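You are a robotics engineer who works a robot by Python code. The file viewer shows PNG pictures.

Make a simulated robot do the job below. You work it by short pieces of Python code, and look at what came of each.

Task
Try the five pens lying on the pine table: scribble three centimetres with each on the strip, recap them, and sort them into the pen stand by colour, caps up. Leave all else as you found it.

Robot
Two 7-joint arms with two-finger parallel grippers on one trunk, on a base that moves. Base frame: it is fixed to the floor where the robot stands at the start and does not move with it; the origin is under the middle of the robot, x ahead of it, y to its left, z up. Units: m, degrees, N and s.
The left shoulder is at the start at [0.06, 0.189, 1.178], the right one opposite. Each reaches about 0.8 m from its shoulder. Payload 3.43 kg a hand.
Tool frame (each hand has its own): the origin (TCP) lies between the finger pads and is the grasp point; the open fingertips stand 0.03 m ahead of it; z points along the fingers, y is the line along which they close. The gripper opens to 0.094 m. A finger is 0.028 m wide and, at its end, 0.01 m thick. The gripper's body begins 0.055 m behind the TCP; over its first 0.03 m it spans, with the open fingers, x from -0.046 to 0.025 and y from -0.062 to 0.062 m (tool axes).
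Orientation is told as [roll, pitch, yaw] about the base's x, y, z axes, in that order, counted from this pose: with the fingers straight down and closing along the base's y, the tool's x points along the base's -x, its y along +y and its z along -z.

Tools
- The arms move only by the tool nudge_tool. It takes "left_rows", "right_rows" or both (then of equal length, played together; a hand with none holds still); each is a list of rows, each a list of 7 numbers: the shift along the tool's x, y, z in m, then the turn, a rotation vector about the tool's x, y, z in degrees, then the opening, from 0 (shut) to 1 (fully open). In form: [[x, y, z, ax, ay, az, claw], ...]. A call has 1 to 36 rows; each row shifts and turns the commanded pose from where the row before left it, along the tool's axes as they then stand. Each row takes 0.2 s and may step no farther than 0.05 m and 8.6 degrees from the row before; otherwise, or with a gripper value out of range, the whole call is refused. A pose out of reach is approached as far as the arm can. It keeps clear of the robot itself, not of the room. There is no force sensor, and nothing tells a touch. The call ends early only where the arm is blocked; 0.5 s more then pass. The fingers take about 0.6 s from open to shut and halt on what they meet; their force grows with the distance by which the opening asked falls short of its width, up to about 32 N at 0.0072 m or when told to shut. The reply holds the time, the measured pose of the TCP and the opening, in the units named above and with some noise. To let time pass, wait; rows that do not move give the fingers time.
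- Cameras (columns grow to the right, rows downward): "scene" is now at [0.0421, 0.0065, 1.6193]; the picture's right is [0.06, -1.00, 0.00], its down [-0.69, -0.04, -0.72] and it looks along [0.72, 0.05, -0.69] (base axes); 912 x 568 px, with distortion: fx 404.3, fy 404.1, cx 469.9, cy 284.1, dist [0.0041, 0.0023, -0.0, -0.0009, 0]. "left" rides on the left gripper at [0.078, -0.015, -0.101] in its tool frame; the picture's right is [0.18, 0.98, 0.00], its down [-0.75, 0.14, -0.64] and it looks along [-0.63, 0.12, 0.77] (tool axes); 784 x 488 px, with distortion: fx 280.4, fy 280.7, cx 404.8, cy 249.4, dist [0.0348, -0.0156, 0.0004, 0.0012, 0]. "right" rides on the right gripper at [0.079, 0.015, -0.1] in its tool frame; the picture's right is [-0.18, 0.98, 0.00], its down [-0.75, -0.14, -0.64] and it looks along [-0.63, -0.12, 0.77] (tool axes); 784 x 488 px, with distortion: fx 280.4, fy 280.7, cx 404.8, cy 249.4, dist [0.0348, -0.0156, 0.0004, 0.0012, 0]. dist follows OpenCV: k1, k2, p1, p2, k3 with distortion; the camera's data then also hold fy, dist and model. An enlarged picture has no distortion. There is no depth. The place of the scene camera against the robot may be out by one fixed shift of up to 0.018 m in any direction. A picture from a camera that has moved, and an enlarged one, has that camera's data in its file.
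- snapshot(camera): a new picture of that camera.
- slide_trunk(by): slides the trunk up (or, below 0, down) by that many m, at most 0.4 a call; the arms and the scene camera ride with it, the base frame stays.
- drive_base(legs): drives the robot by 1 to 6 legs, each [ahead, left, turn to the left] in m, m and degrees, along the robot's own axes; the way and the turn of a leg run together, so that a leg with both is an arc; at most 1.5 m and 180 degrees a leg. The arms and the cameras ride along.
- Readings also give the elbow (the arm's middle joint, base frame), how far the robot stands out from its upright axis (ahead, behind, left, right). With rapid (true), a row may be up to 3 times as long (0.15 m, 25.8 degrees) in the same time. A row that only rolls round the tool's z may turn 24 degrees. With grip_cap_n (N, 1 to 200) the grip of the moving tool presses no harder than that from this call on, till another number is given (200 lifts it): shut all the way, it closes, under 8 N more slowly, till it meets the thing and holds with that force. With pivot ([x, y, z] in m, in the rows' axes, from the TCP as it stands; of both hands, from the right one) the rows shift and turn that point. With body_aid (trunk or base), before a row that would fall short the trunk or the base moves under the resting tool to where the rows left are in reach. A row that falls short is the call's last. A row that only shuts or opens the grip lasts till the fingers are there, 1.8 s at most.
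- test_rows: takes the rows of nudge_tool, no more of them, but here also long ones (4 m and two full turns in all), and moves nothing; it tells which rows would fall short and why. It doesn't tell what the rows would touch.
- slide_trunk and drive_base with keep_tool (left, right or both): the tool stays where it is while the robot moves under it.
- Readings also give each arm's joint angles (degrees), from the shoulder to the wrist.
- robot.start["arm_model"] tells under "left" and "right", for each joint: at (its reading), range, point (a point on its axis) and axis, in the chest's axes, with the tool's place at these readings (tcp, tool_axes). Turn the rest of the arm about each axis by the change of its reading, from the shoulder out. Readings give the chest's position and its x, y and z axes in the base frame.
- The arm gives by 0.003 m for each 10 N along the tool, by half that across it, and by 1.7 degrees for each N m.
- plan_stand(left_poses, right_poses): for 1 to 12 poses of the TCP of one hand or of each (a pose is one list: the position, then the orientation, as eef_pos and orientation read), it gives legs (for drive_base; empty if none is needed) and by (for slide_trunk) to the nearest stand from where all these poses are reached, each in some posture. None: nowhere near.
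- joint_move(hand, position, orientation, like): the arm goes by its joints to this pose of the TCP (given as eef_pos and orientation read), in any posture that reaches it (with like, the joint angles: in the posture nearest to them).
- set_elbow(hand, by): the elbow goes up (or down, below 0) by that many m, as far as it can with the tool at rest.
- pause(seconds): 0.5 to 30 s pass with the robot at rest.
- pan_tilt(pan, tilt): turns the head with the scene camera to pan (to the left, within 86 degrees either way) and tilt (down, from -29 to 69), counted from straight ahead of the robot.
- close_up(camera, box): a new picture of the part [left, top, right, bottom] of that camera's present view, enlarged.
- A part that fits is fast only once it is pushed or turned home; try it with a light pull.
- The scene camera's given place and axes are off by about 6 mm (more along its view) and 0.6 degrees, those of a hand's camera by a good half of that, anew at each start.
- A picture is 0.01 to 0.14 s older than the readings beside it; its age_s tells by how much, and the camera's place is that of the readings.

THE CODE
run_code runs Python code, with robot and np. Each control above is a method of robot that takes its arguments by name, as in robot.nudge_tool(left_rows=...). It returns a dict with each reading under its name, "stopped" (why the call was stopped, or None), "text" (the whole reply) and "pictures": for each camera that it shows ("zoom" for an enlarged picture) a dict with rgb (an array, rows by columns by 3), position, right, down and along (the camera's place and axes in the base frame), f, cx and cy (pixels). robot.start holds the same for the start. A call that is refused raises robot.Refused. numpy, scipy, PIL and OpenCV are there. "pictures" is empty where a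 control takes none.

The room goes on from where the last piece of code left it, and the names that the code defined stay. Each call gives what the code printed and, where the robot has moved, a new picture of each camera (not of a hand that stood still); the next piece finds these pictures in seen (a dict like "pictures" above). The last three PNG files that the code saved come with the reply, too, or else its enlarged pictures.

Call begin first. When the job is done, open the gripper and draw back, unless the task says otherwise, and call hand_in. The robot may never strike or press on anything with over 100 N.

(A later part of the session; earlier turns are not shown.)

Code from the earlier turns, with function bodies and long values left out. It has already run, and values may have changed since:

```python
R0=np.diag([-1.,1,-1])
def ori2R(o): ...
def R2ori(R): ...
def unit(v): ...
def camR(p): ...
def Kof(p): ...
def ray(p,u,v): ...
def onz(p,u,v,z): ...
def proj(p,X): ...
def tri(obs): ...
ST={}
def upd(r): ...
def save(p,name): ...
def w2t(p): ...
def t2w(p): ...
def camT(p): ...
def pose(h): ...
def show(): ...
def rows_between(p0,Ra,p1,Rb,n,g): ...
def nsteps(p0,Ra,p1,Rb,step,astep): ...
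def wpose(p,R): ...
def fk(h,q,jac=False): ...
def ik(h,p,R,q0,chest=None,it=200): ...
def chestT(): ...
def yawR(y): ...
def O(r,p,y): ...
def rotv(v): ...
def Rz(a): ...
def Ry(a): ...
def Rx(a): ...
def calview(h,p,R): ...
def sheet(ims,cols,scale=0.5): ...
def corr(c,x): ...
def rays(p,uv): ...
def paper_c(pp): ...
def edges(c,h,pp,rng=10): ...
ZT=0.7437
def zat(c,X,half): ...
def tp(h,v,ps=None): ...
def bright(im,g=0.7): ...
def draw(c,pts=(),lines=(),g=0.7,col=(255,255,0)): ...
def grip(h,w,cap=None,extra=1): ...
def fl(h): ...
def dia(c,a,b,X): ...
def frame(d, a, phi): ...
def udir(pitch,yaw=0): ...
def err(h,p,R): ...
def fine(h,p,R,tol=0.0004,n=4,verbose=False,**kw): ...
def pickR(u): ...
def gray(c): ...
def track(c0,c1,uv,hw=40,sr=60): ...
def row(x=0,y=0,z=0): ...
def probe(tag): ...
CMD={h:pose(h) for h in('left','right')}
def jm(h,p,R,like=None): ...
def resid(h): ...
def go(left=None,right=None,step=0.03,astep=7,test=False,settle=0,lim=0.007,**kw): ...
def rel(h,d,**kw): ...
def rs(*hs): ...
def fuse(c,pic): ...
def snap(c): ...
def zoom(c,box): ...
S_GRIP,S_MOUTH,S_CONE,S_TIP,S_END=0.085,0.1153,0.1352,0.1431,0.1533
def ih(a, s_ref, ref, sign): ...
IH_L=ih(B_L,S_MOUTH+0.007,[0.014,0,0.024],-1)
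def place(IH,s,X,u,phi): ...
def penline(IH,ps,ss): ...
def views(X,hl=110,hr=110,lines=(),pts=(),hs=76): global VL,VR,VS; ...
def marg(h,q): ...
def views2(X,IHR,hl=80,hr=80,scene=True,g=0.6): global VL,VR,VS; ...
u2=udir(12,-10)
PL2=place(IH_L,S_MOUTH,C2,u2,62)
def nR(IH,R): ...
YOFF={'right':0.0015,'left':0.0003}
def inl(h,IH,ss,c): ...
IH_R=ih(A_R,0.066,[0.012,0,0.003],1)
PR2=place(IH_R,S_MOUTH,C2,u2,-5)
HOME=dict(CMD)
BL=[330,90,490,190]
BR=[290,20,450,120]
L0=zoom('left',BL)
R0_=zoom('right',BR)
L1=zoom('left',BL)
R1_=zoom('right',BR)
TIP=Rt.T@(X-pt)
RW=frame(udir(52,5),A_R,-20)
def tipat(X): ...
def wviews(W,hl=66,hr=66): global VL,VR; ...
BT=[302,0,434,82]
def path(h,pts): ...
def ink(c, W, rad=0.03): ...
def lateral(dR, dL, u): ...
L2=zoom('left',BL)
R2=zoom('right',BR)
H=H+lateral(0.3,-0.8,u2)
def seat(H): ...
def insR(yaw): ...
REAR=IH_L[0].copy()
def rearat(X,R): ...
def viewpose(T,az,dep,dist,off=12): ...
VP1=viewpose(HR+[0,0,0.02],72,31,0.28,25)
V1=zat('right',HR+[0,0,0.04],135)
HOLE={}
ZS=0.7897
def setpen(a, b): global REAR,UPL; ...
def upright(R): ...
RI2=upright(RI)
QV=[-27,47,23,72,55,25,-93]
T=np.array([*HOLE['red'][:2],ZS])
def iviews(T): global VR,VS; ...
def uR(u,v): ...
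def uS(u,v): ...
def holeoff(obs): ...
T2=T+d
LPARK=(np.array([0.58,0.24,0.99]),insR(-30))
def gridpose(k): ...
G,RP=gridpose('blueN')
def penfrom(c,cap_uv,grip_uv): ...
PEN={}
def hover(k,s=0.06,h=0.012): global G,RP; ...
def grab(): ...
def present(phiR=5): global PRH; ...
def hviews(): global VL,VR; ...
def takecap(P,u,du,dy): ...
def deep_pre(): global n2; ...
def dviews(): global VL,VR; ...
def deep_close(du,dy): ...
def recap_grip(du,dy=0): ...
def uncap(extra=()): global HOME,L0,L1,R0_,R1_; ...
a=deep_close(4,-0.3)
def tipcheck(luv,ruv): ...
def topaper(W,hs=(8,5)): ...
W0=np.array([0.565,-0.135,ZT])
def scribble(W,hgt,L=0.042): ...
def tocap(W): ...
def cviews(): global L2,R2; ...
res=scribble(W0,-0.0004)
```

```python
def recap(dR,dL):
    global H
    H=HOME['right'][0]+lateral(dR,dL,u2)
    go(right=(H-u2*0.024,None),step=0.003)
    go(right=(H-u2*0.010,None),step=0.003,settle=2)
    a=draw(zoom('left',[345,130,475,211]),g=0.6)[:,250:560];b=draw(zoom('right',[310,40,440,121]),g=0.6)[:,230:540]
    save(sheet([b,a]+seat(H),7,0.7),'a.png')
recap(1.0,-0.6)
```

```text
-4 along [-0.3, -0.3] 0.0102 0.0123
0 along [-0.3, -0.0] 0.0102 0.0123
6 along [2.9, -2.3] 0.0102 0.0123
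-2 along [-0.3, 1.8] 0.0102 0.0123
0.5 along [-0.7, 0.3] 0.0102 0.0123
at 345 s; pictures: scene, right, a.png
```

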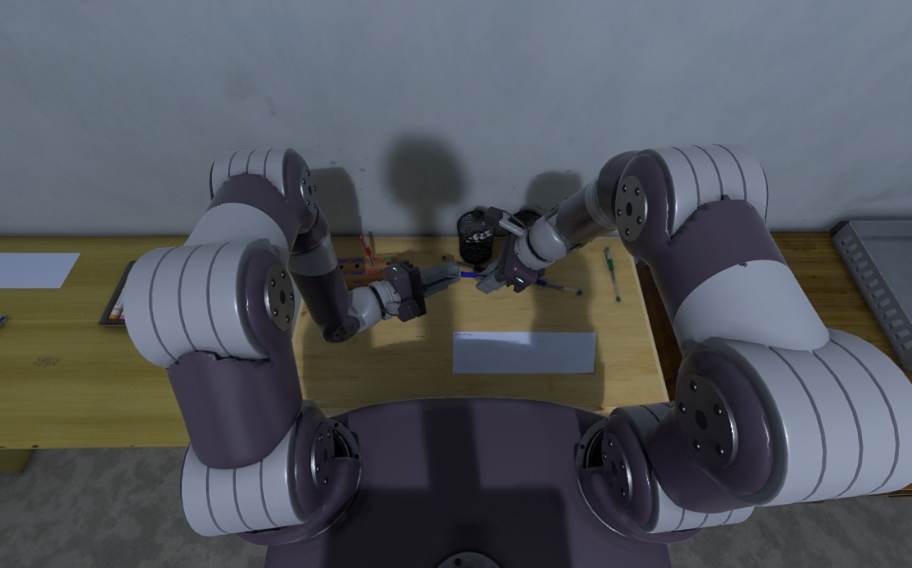

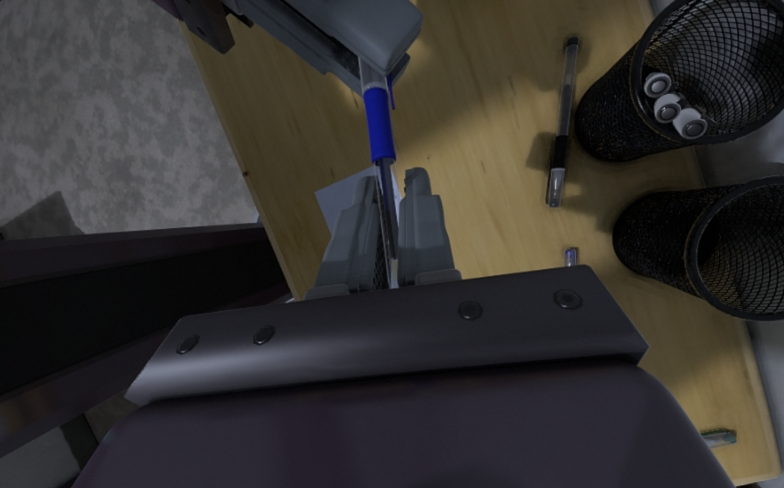

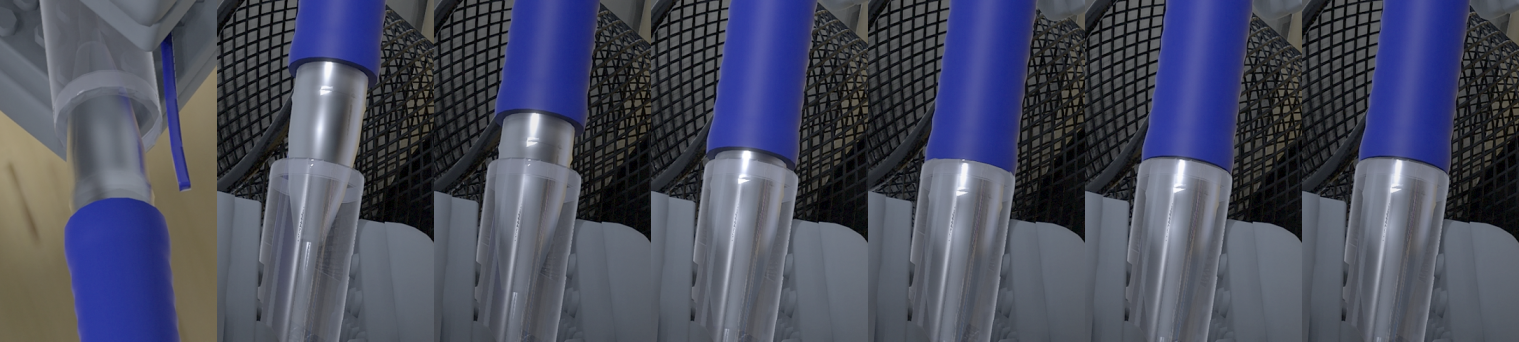

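```python
REAR0,UPL0=REAR.copy(),UPL.copy()
def tostand(name,yaw=-10):
    global T,RI2,REAR,UPL,V1,VP1
    REAR,UPL=REAR0.copy(),UPL0.copy()
    grip('right',0.026);n=nR(IH_R,CMD['right'][1])
    rel('right',n*0.05,step=0.01);rel('right',[0,-0.08,0.02])
    T=np.array([*HOLE[name][:2],ZS]);RI2=upright(insR(yaw))
    go(left=(CMD['left'][0]+np.array([-0.02,0.12,0.04]),None))
    go(left=rearat(T+[-0.085,0,0.05],RI2))
    go(left=rearat(T+[0,0,0.03],RI2),step=0.02);go(left=rearat(T+[0,0,0.012],RI2),step=0.01)
    VP1=viewpose(T+[0,0,0.02],72,31,0.28 if name!='green' else 0.26,25)
    go(right=([0.60,-0.15,1.0],Rz(-20)@R0))
    go(right=([0.62,-0.05,0.99],Rz(60)@R0));grip('right',0.094)
    pre=VP1[0]+np.array([-0.03,-0.02,0.04]);jm('right',pre,VP1[1],ik('right',pre,VP1[1],QV)[0]);go(right=VP1,settle=2);rs()
    V1=zat('right',T+[0,0,0.045],135);ln=np.array([CMD['left'][0]+CMD['left'][1]@(REAR+UPL*s) for s in(0.003,0.085)])
    save(draw(V1,list(ln)+[T])[:,200:600],'a.png');print('markers',proj(V1,ln)-[200,0],proj(V1,T)-[200,0])
tostand('blue1')
```

```text
left resid [-1.4  0.3 -1.7] [-0.34 -0.01 -0.05] w 0.0101 q [17.7, 13.3, 66.5, 82.3, -39.9, -34.5, 15.1]
right resid [-0.9 -0.4 -0.4] [-0.03 -0.08 -0.16] w 0.0938 q [-28.5, 34.2, 61.0, 42.3, 56.0, 27.2, -90.3]
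markers [[184.4987 160.9862]
 [215.1943 401.368 ]] [179.4575 121.5071]
at 366 s; pictures: scene, right, left, a.png
```

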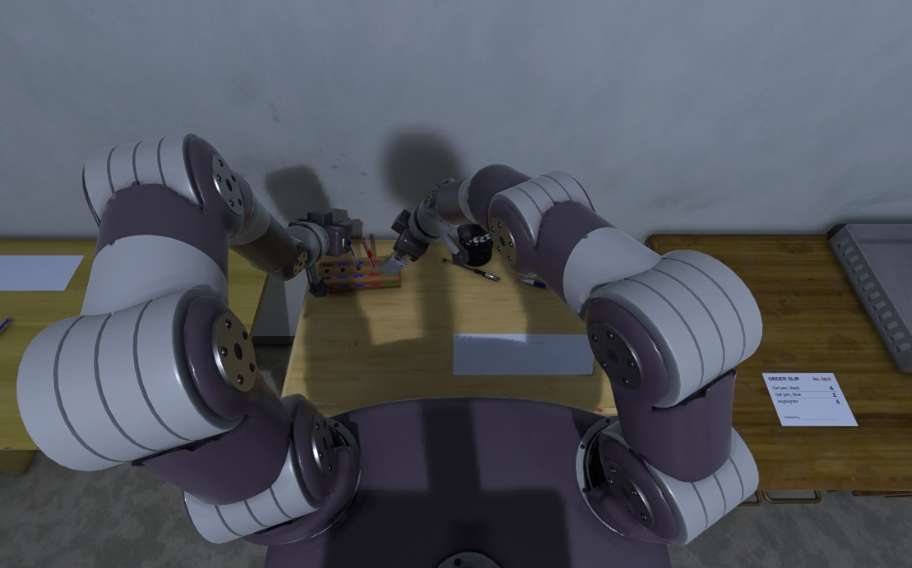

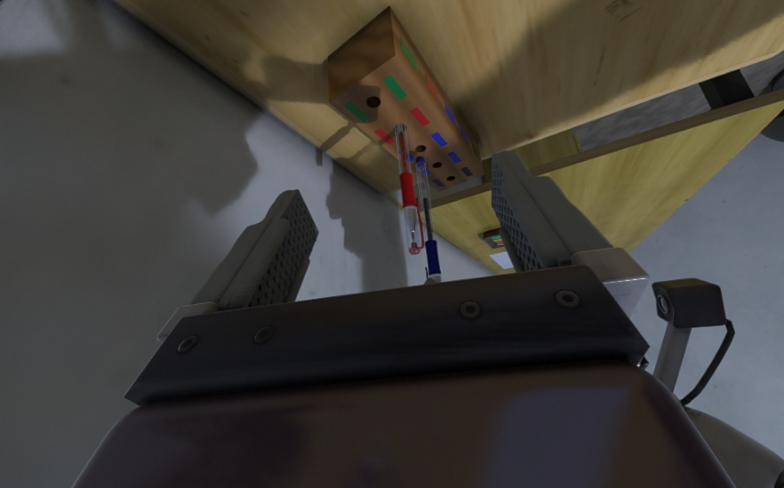

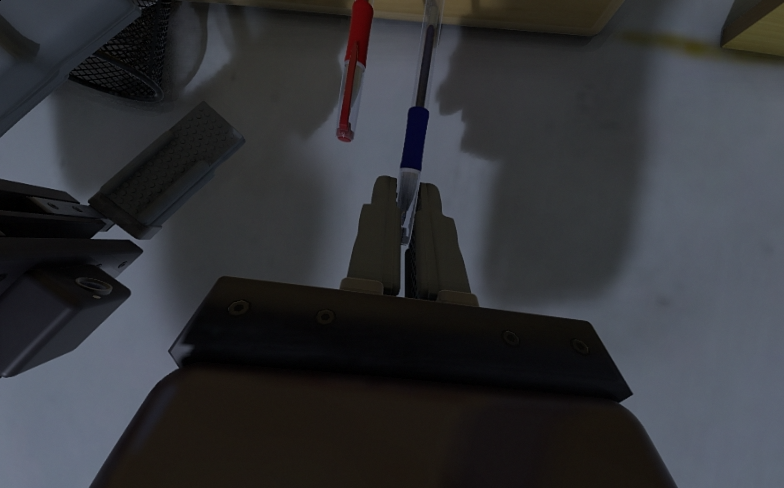

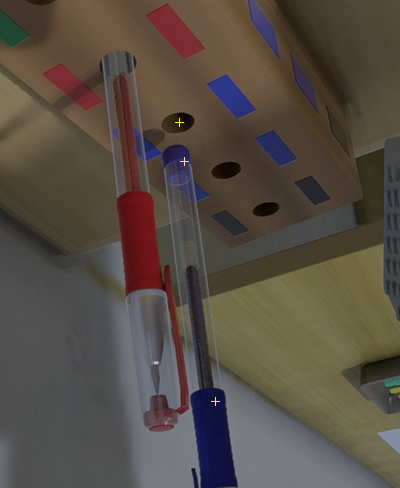

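```python
def refine(plug,gr,hole):
    global RI2
    sh=proj(V1,T)-(np.array(hole)+[200,0]);p,R=CMD['left'];n=R[:,1];p0=p+R@REAR;P=[]
    for uv in(plug,gr):
        o,d=ray(V1,*(np.array(uv)+[200,0]+sh));P.append(o+d*((p0-o)@n)/(d@n))
    old=REAR.copy();setpen(*P);print('rear change',((R@(REAR-old))*1e3).round(1),'tilt',np.degrees(R@UPL)[:2].round(2))
    RI2=upright(RI2)
    go(left=rearat(T+[0,0,0.010],RI2));go(left=rearat(T+[0,0,0.003],RI2),step=0.003,settle=2);rs('left')
    save(sheet(iviews(T),2,1),'a.png')
refine((177,156),(208,396),(177.5,123))
```

```text
rear change [ 1.5 -0.3 -2.9] tilt [-0.23 -0.17]
left resid [-2.  -0.6 -0.9] [-0.11 -0.26 -0.07] w 0.0101 q [17.7, 14.0, 67.2, 81.8, -39.1, -35.1, 14.1]
at 368 s; pictures: scene, left, a.png
```

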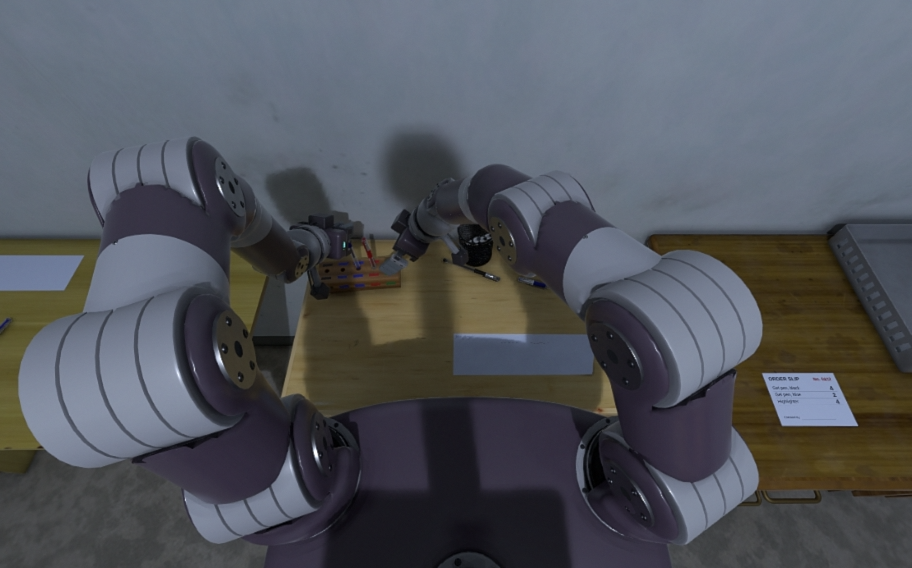

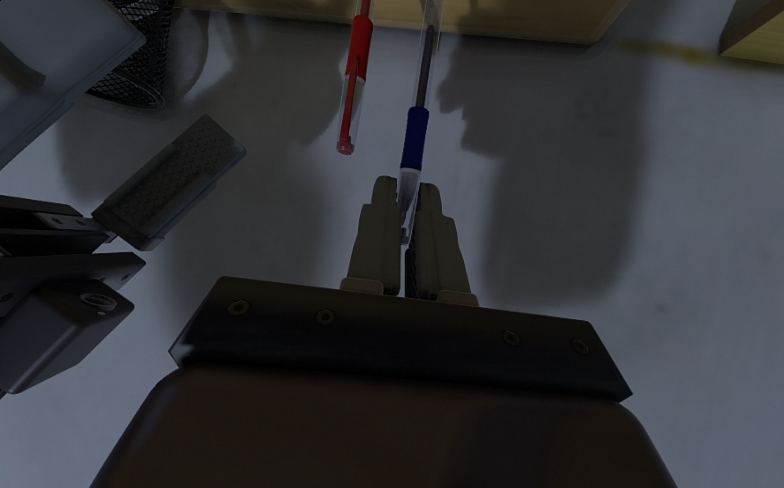

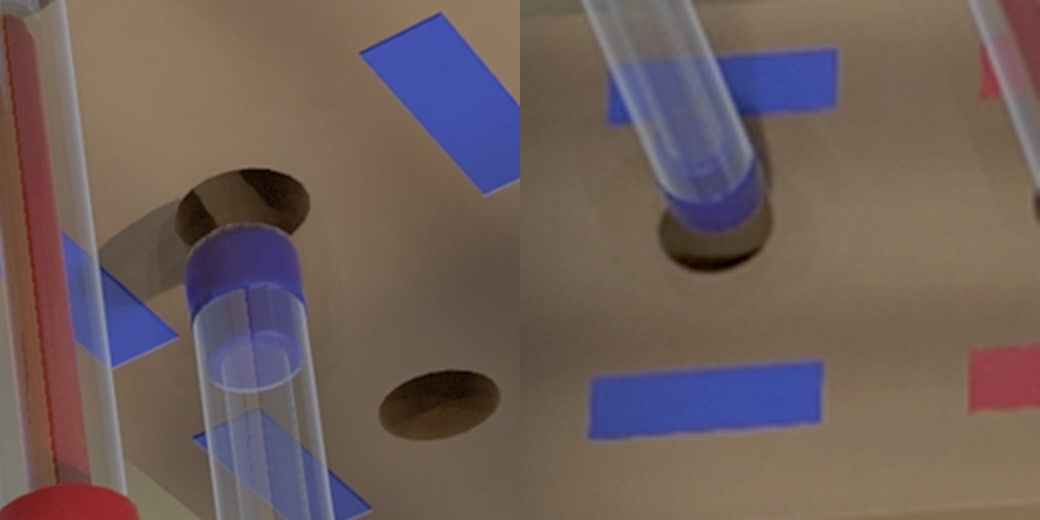

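```python
def enter(obs):
    global T2
    d=holeoff(obs);print(d*1e3);T2=T+d
    go(left=rearat(T2+[0,0,0.006],RI2),step=0.003)
    go(left=rearat(T2+[0,0,0.001],RI2),step=0.0025,settle=2);rs('left');i1=iviews(T)
    go(left=rearat(T2+[0,0,-0.004],RI2),step=0.002,settle=2);rs('left');i2=iviews(T)
    save(sheet(i1+i2,4,0.6),'a.png')
enter([(uR(243,209),uR(250,320),uR(275,519)),(uS(716,226),uS(636,0),uS(707.5,175))])
```

```text
[-0.1851  1.1196  0.    ]
left resid [ 0.3 -0.7 -1.6] [-0.18 -0.25 -0.15] w 0.0101 q [17.9, 14.5, 67.1, 81.5, -39.3, -35.2, 14.2]
left resid [-0.3  0.5  1. ] [-0.18 -0.25 -0.05] w 0.0101 q [18.0, 15.4, 67.4, 80.7, -38.9, -35.6, 13.7]
at 371 s; pictures: scene, left, a.png
```

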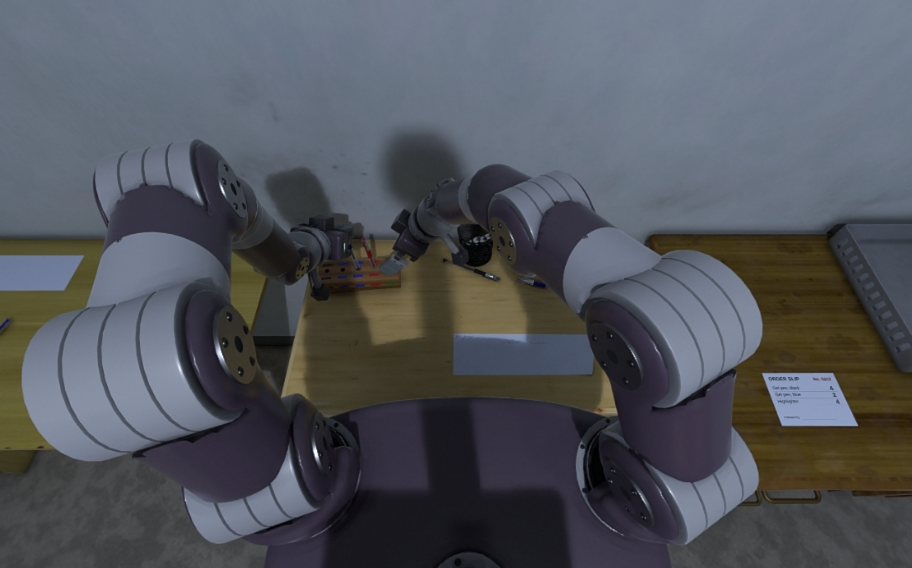

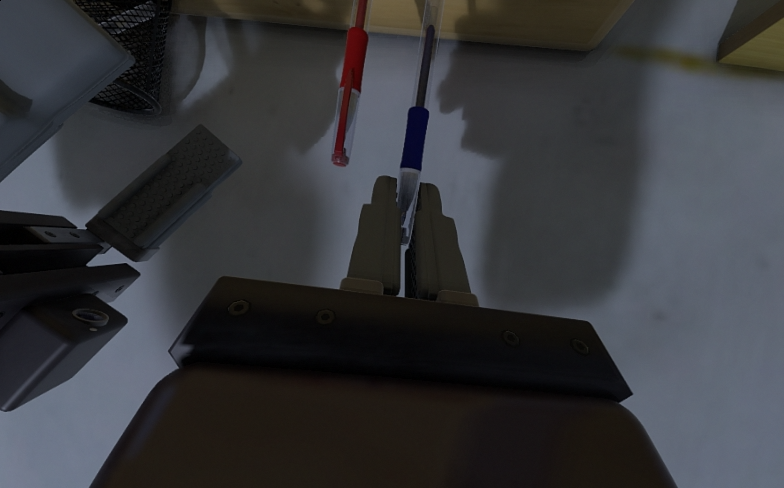

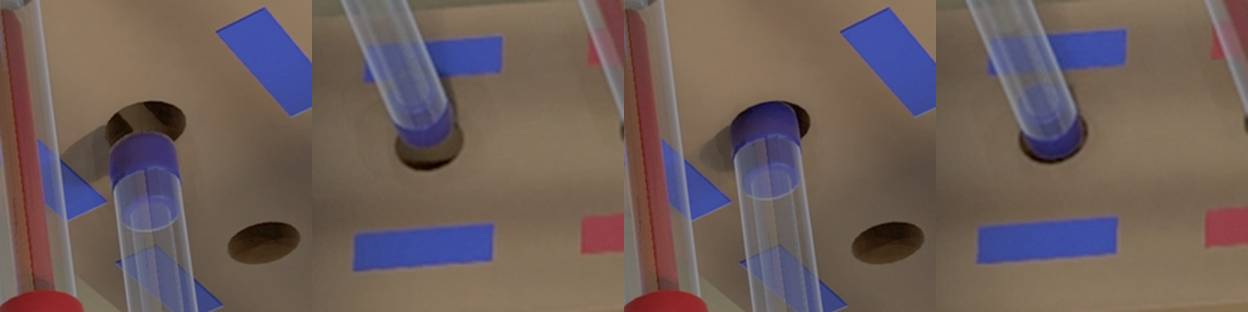

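```python
def sink(d=(0,0),depth=0.035):
    global T2
    T2=T2+np.array([d[0],d[1],0])*1e-3
    for z in(-0.008,-0.016,-0.026,-depth):
        go(left=rearat(T2+[0,0,z],RI2),step=0.002 if z>-0.01 else 0.003,settle=1);e=resid('left')[0];print(z,e.round(1))
        assert e[2]<2.8
    Va=zat('right',T+[0,0,0.04],135)
    grip('left',0.017);upd(robot.pause(seconds=0.5))
    Vb=zat('right',T+[0,0,0.04],135)
    save(sheet([draw(Va)[::-1,::-1][:,200:600],draw(Vb)[::-1,::-1][:,200:600]],2,1),'a.png');rs('left')
sink((-0.7,0.2))
```

```text
-0.008 [-1.5 -1.3 -0.6]
-0.016 [-0.5  0.4 -0.4]
-0.026 [-0.4  0.8  1.5]
-0.035 [-0.9  0.5  1.5]
left resid [-1.   0.3  1.4] [-0.16  0.26 -0.12] w 0.0169 q [18.0, 21.0, 68.7, 76.4, -37.2, -37.1, 11.4]
at 376 s; pictures: scene, left, a.png
```

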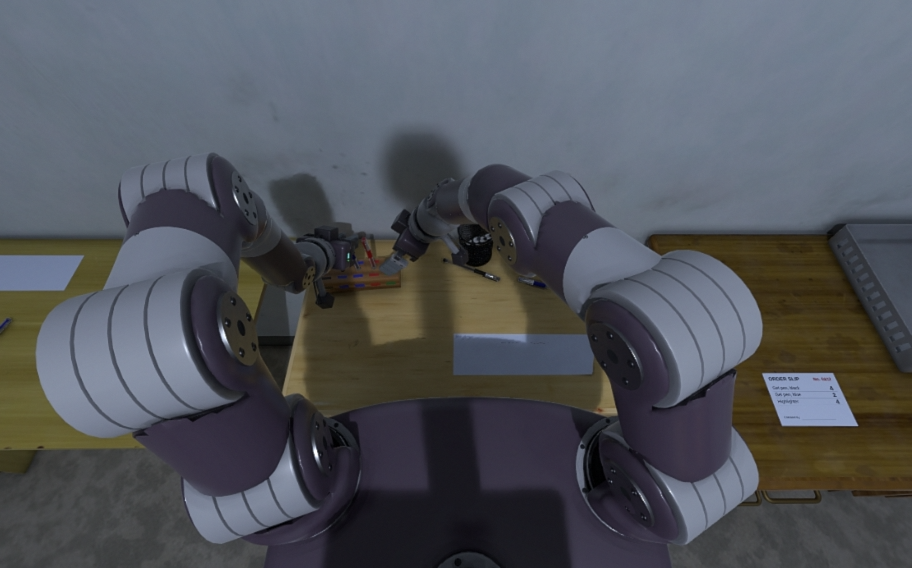

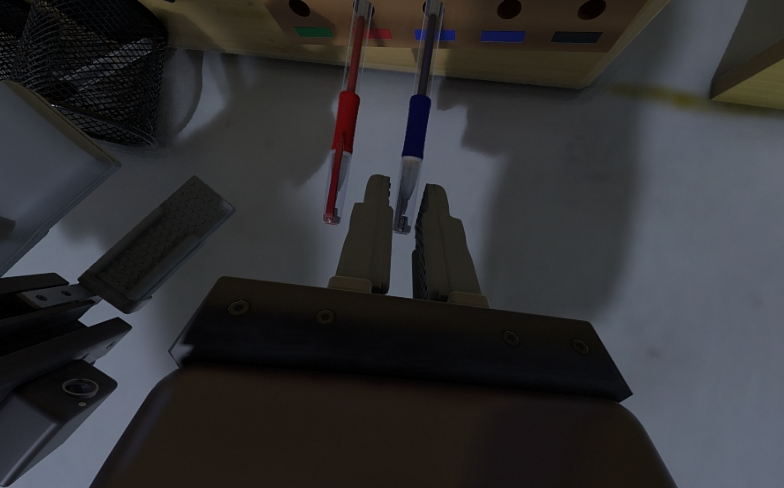

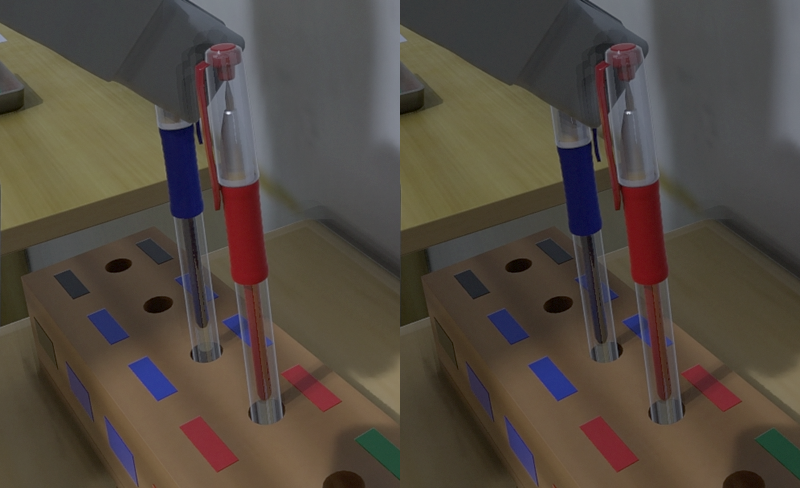

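```python
def leave():
    rel('left',-CMD['left'][1][:,2]*0.07,step=0.015);grip('left',0.022)
    go(left=LPARK)
    rel('right',[-0.04,-0.04,0.04]);go(right=(np.array([0.62,-0.02,0.99]),None))
    grip('right',0.022)
    go(right=(np.array([0.60,-0.15,0.98]),Rz(10)@R0))
def above(k,like=[0,40,20,90,0,30,108]):
    r0,u=PEN[k];g=r0+u*0.06;R=pickR(u);hp=np.array([g[0]-0.02,g[1],0.92]);q,e=ik('right',hp,R,like);print(q.round(),e)
    jm('right',hp,R,q);go(right=([g[0],g[1],0.86],R))
leave();above('blueF');Vh=hover('blueF')
```

```text
[  3.  41.  15.  97.   0.  28. 103.] 2.0136752744234488e-16
right resid [0.2 0.2 0.2] [ 0.19 -0.06 -0.04] w 0.0221 q [3.0, 55.7, 30.9, 71.0, 0.4, 22.4, 103.6]
at 392 s; pictures: scene, right, left, a.png
```

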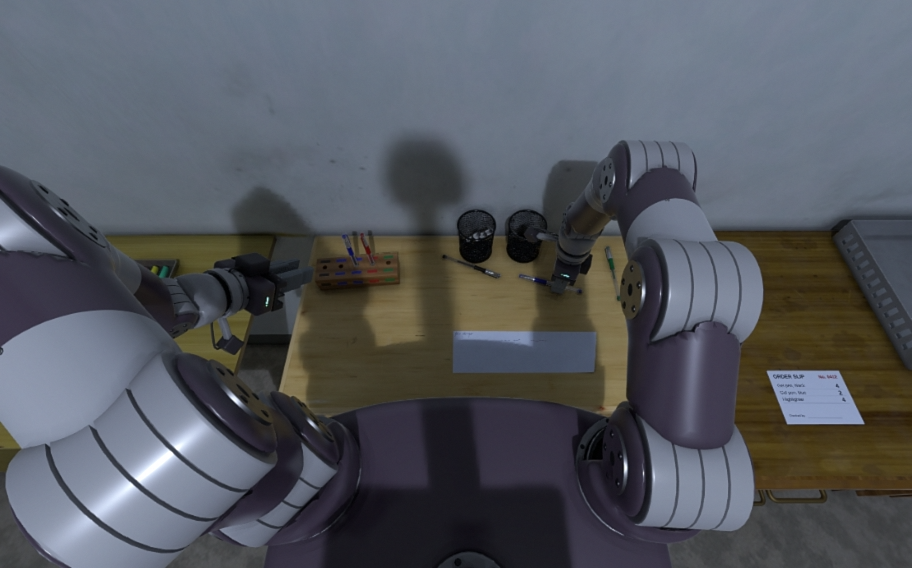

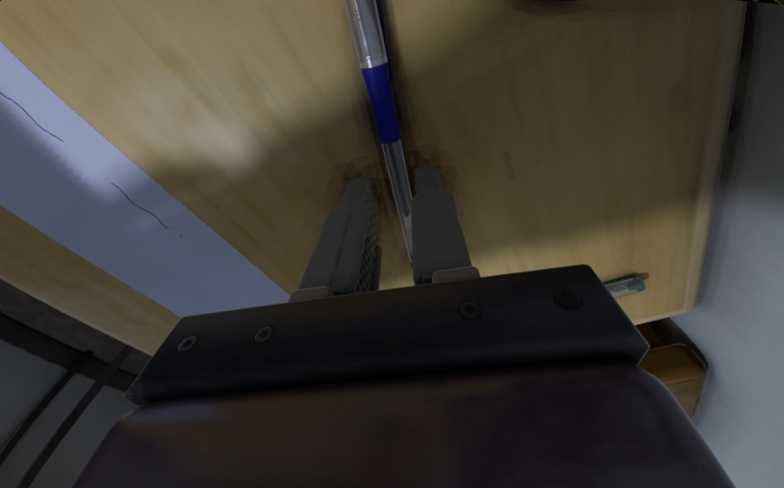

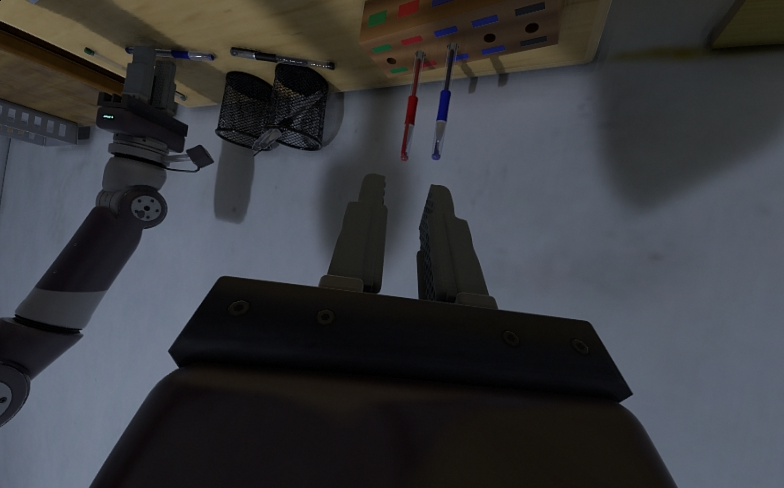

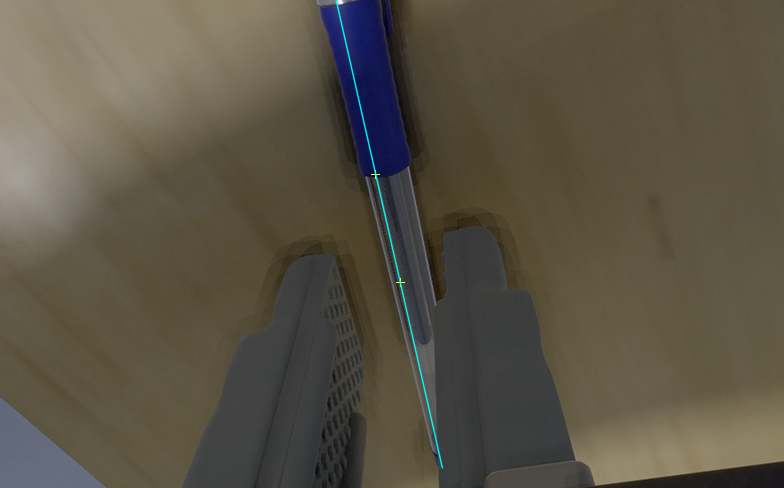

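```python
G=G+RP[:,1]*0.0026
go(right=([G[0],G[1],ZT+0.030+0.011],RP),settle=1)
grab();rel('right',[-0.05,0,0.10]);present()
```

```text
right resid [-1.9  1.   0.6] [ 0.19 -0.06 -0.04] w 0.0219 q [3.1, 58.0, 30.5, 69.1, 0.4, 22.3, 103.5]
right resid [-1.8  1.2  0.8] [-0.14  0.25 -0.04] w 0.008 q [3.0, 58.1, 30.3, 69.0, -0.4, 22.6, 104.2]
right resid [0.5 0.8 0.3] [ 0.06  0.19 -0.04] w 0.008 q [3.0, 52.2, 30.5, 73.0, 0.1, 24.5, 103.8]
left resid [ 0.  -0.4  0.2] [-0.03 -0.07  0.41] w 0.0221 q [12.8, 41.6, 48.5, 105.4, -66.9, -83.2, 103.1]
right resid [ 0.6  1.1 -0.4] [-0.1   0.02 -0.1 ] w 0.008 q [-30.8, 18.5, 39.7, 87.7, -19.3, 39.8, 146.5]
at 402 s; pictures: scene, right, left, a.png
```

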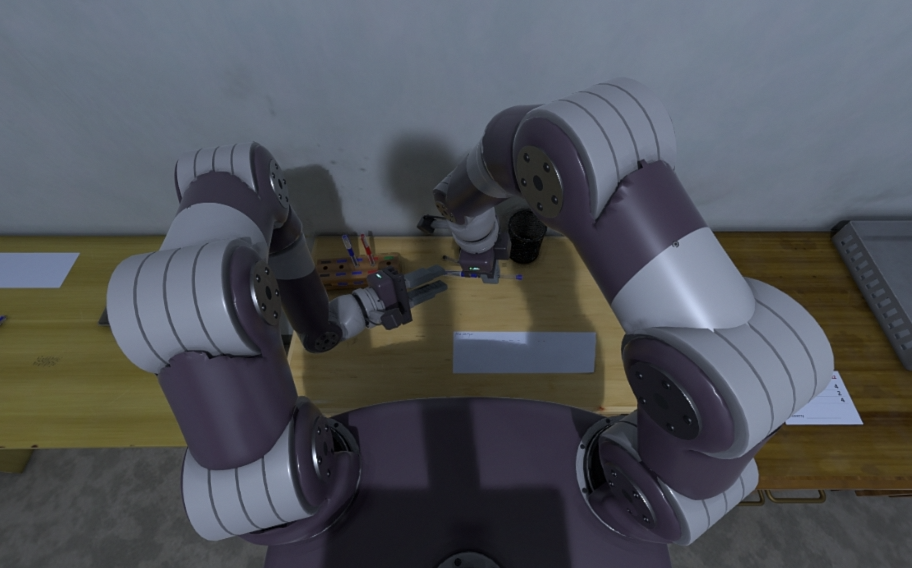

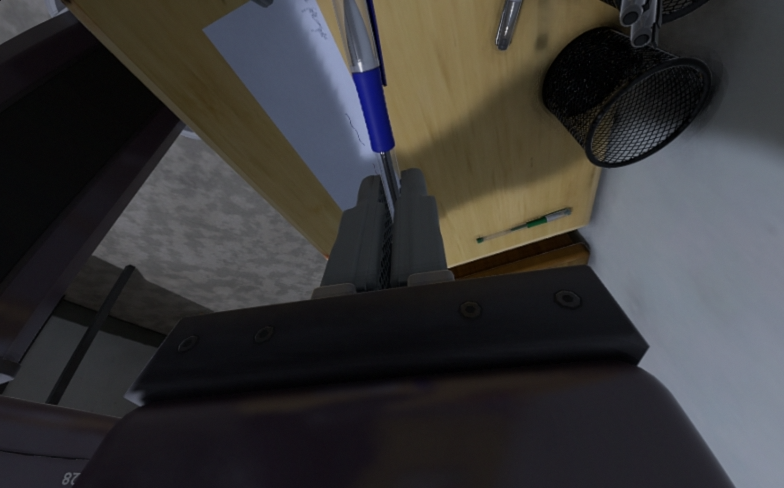

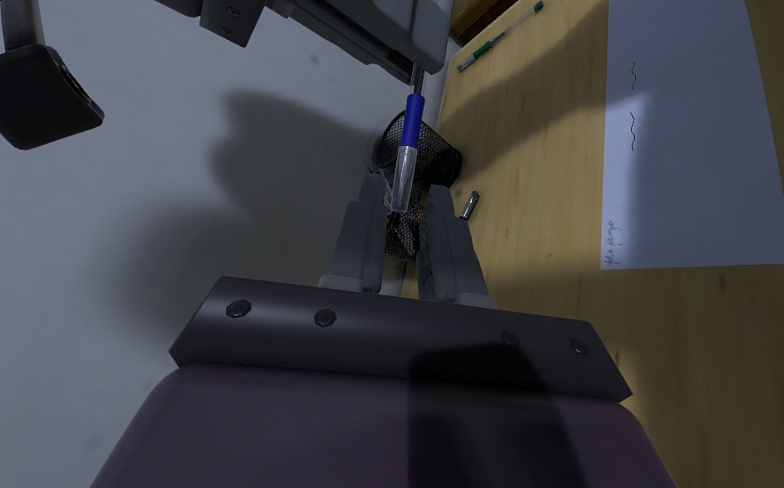

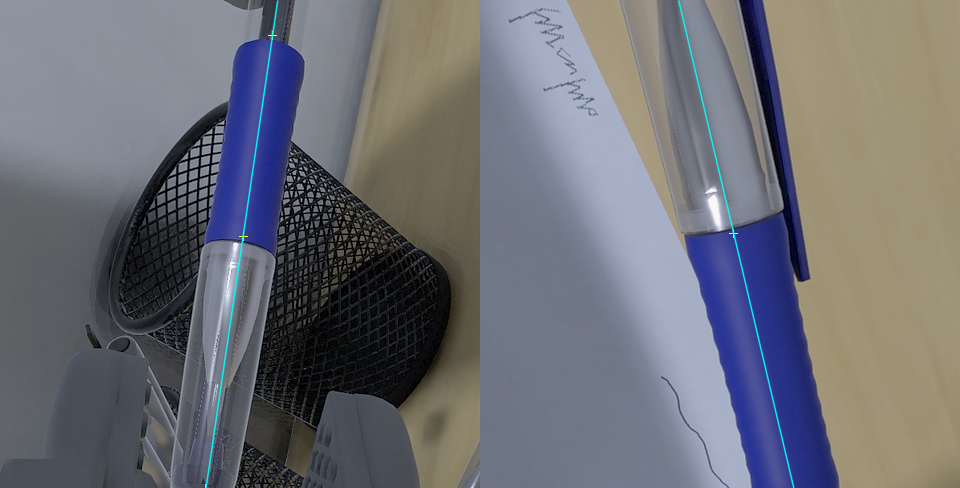

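```python
takecap(PL2,u2,3.5,-0.5);deep_pre()
```

```text
left resid [ 1.3  0.1 -1.2] [ 0.03 -0.14  0.21] w 0.0095 q [6.2, 42.4, 46.9, 103.3, -60.9, -83.5, 106.2]
left resid [ 1.6 -0.7 -0. ] [ 0.03 -0.14  0.11] w 0.0097 q [5.5, 45.7, 47.4, 100.6, -60.1, -84.2, 105.4]
right resid [ 1.1 -1.1  0.4] [ 0.05 -0.12  0.04] w 0.0261 q [-5.0, 11.7, 58.1, 86.6, 65.2, 36.8, 49.9]
at 412 s; pictures: scene, right, left, b.png, a.png
```

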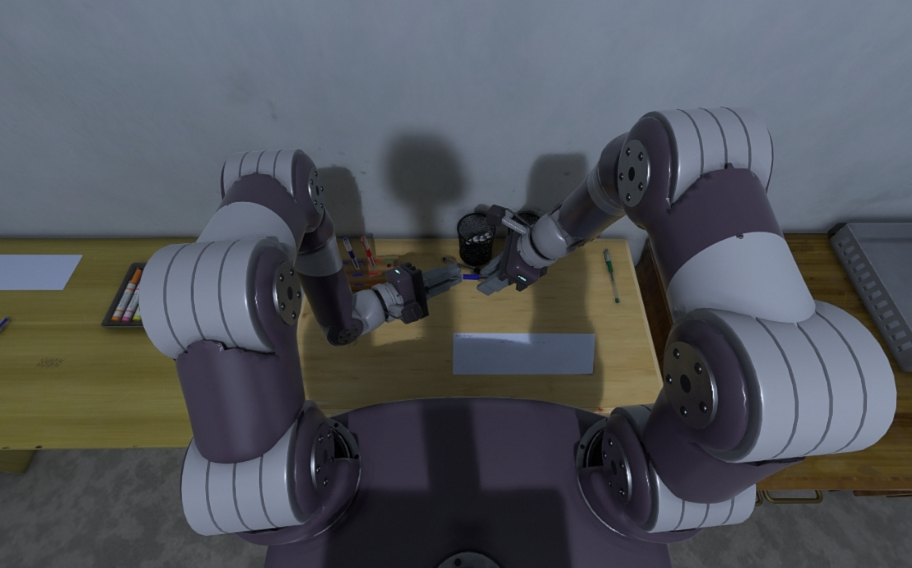

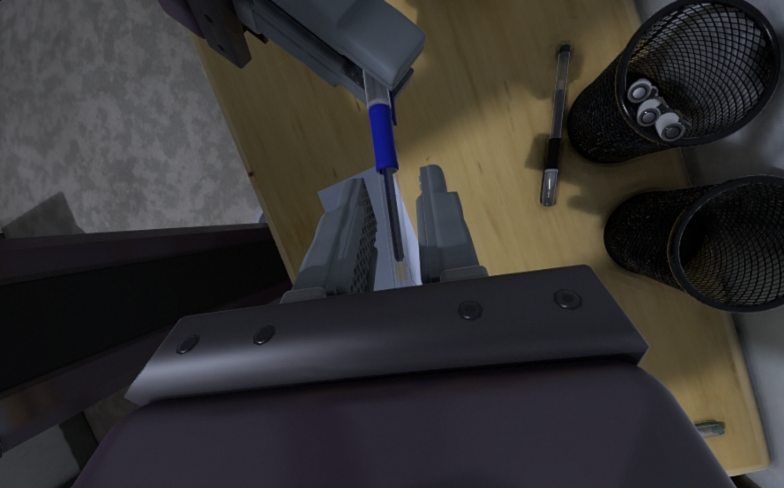

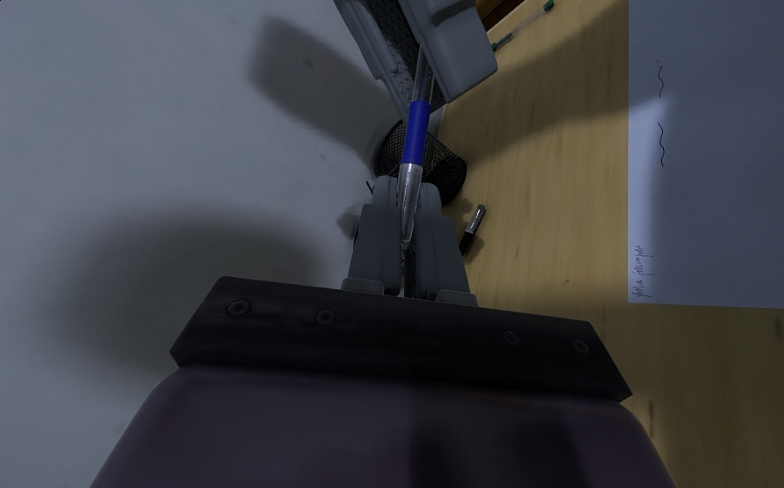

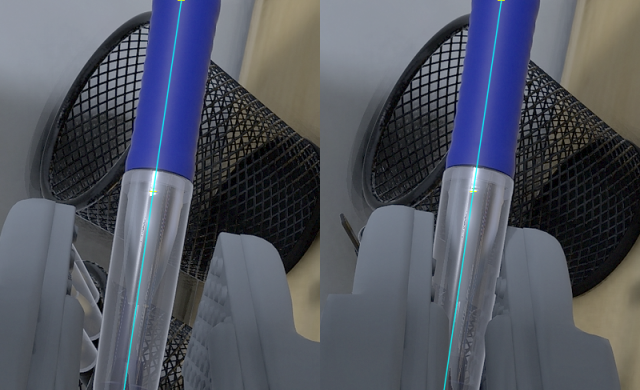

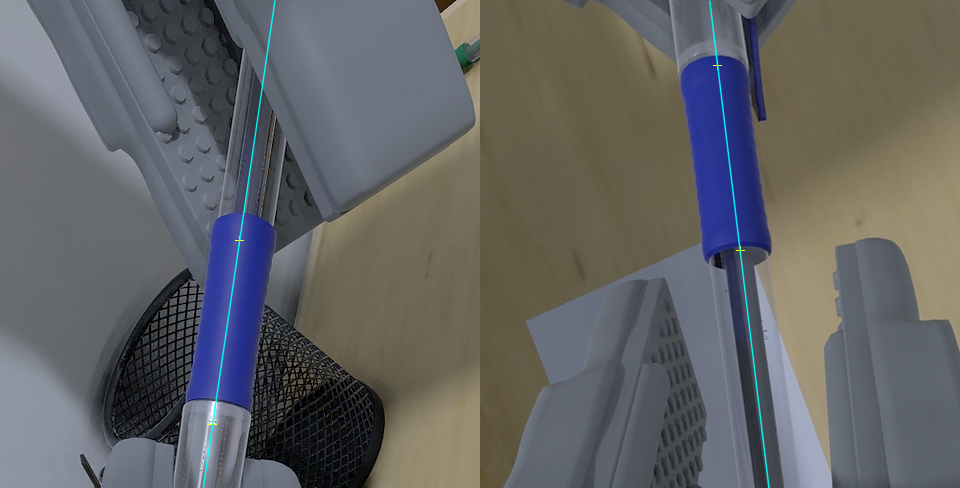

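```python
a=deep_close(-1.3,-0.4);uncap([a])
W0=np.array([0.543,-0.135,ZT])
```

```text
right resid [ 0.6  0.3 -1.2] [-0.1   0.09  0.05] w 0.0125 q [-4.6, 12.9, 59.1, 85.6, 65.9, 36.3, 48.4]
left resid [ 1.5 -0.8 -0. ] [-0.03 -0.2   0.26] w 0.0097 q [5.5, 45.7, 47.4, 100.6, -60.1, -84.3, 105.4]
right resid [-0.1  0.5 -0.6] [-0.1   0.09  0.05] w 0.0125 q [2.0, 10.8, 58.6, 88.5, 61.5, 38.5, 46.3]
at 420 s; pictures: scene, right, a.png
```

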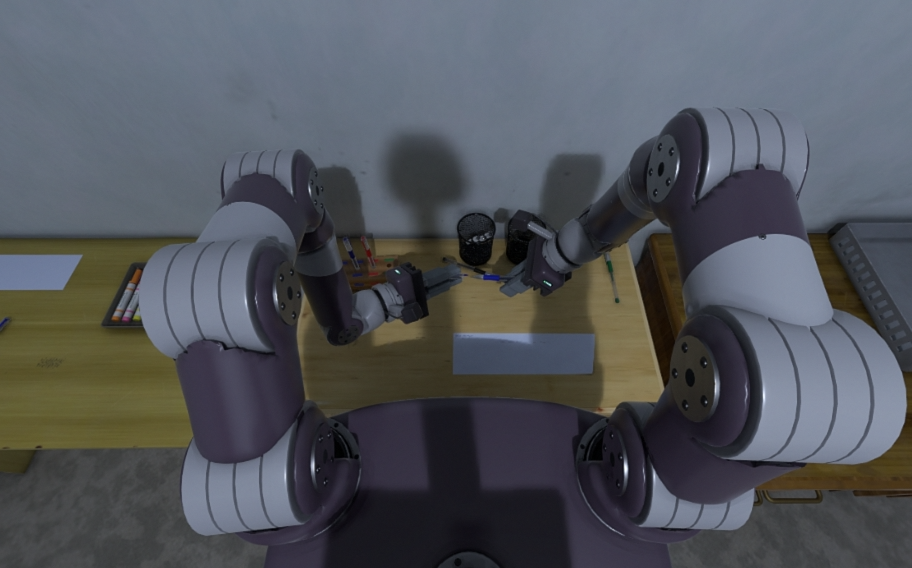

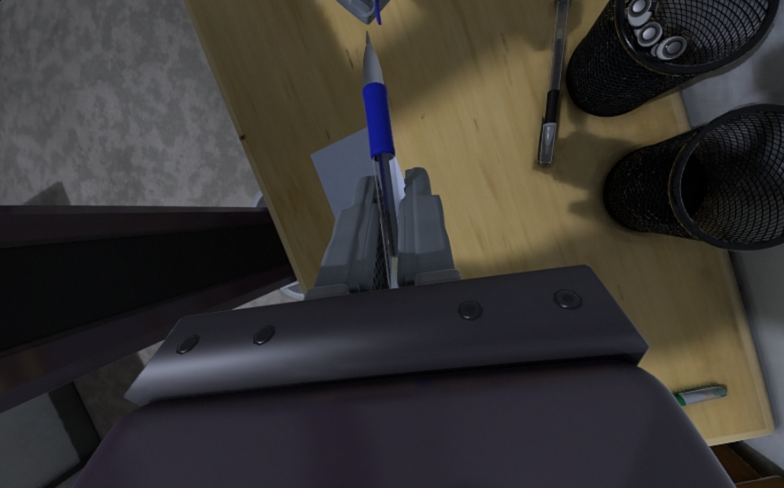

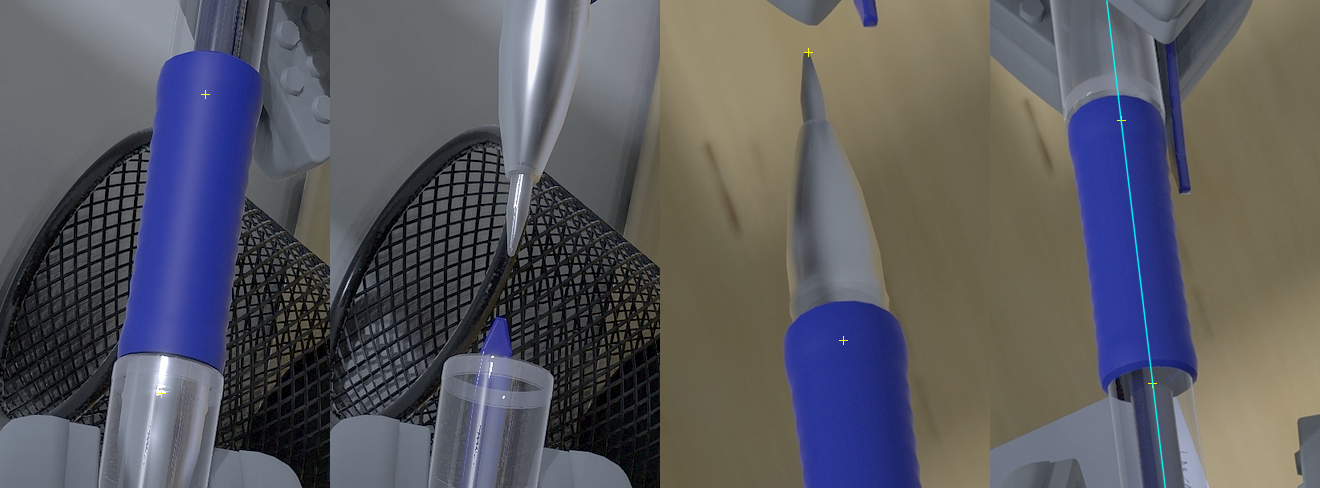

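```python
tipcheck((411,255),(378,52));topaper(W0,(10,8,6))
```

```text
tip [0.0663 0.001  0.0559] vs red [1.6 0.3 0.6] height diff -0.9
10 [-2.1  1.8  0.4]
8 [ 0.4  0.6 -0.2]
6 [-1.7 -1.6 -0.6]
right resid [-1.7 -1.6 -0.6] [ 0.   -0.09  0.07] w 0.0126 q [-14.0, 35.4, 48.9, 86.7, -6.7, 23.8, 121.2]
at 425 s; pictures: scene, right, a.png
```

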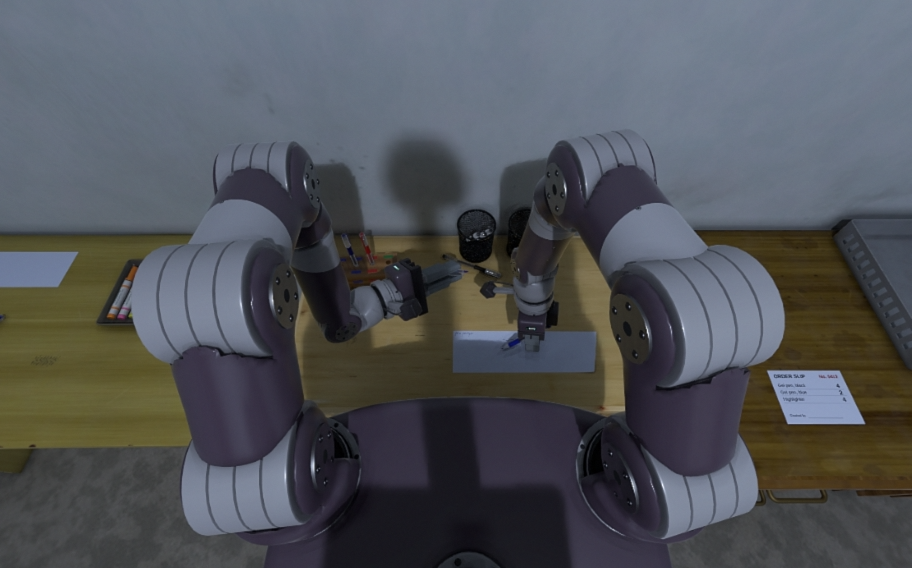

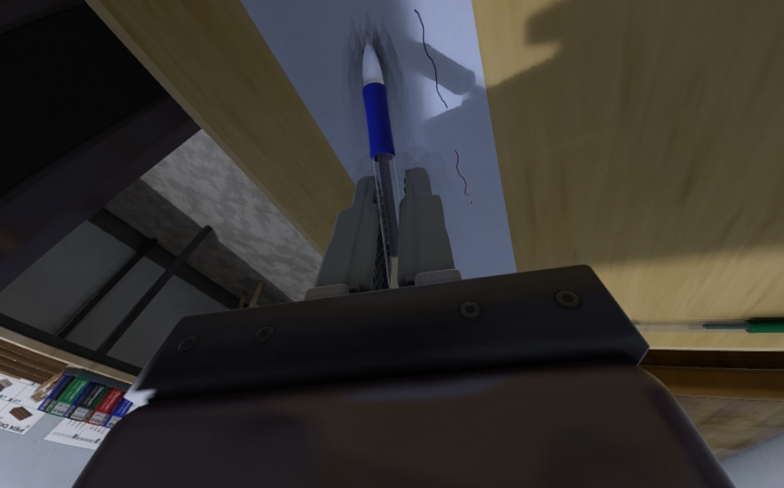

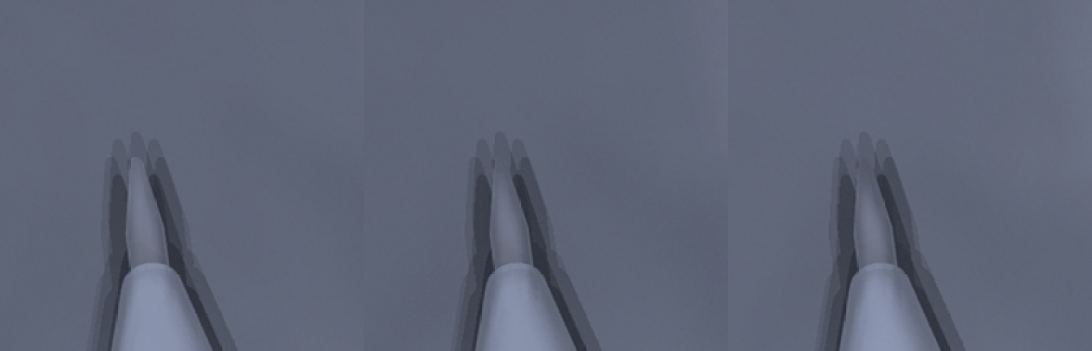

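```python
def shadow(W,hs):
    ims=[]
    for hgt in hs:
        go(right=tipat(W+[0,0,hgt*1e-3]),step=0.01,settle=2);print(hgt,resid('right')[0].round(1))
        ims.append(draw(zoom('right',BT),g=0.7)[60:330,280:560])
    save(sheet(ims,len(hs),1.3),'a.png')
WS=np.array([0.568,-0.135,ZT]);shadow(WS,(10,8,6))
```

```text
10 [0.3 1.2 1.8]
8 [-0.1  0.5 -0.6]
6 [1.  0.4 0. ]
at 428 s; pictures: scene, right, a.png
```

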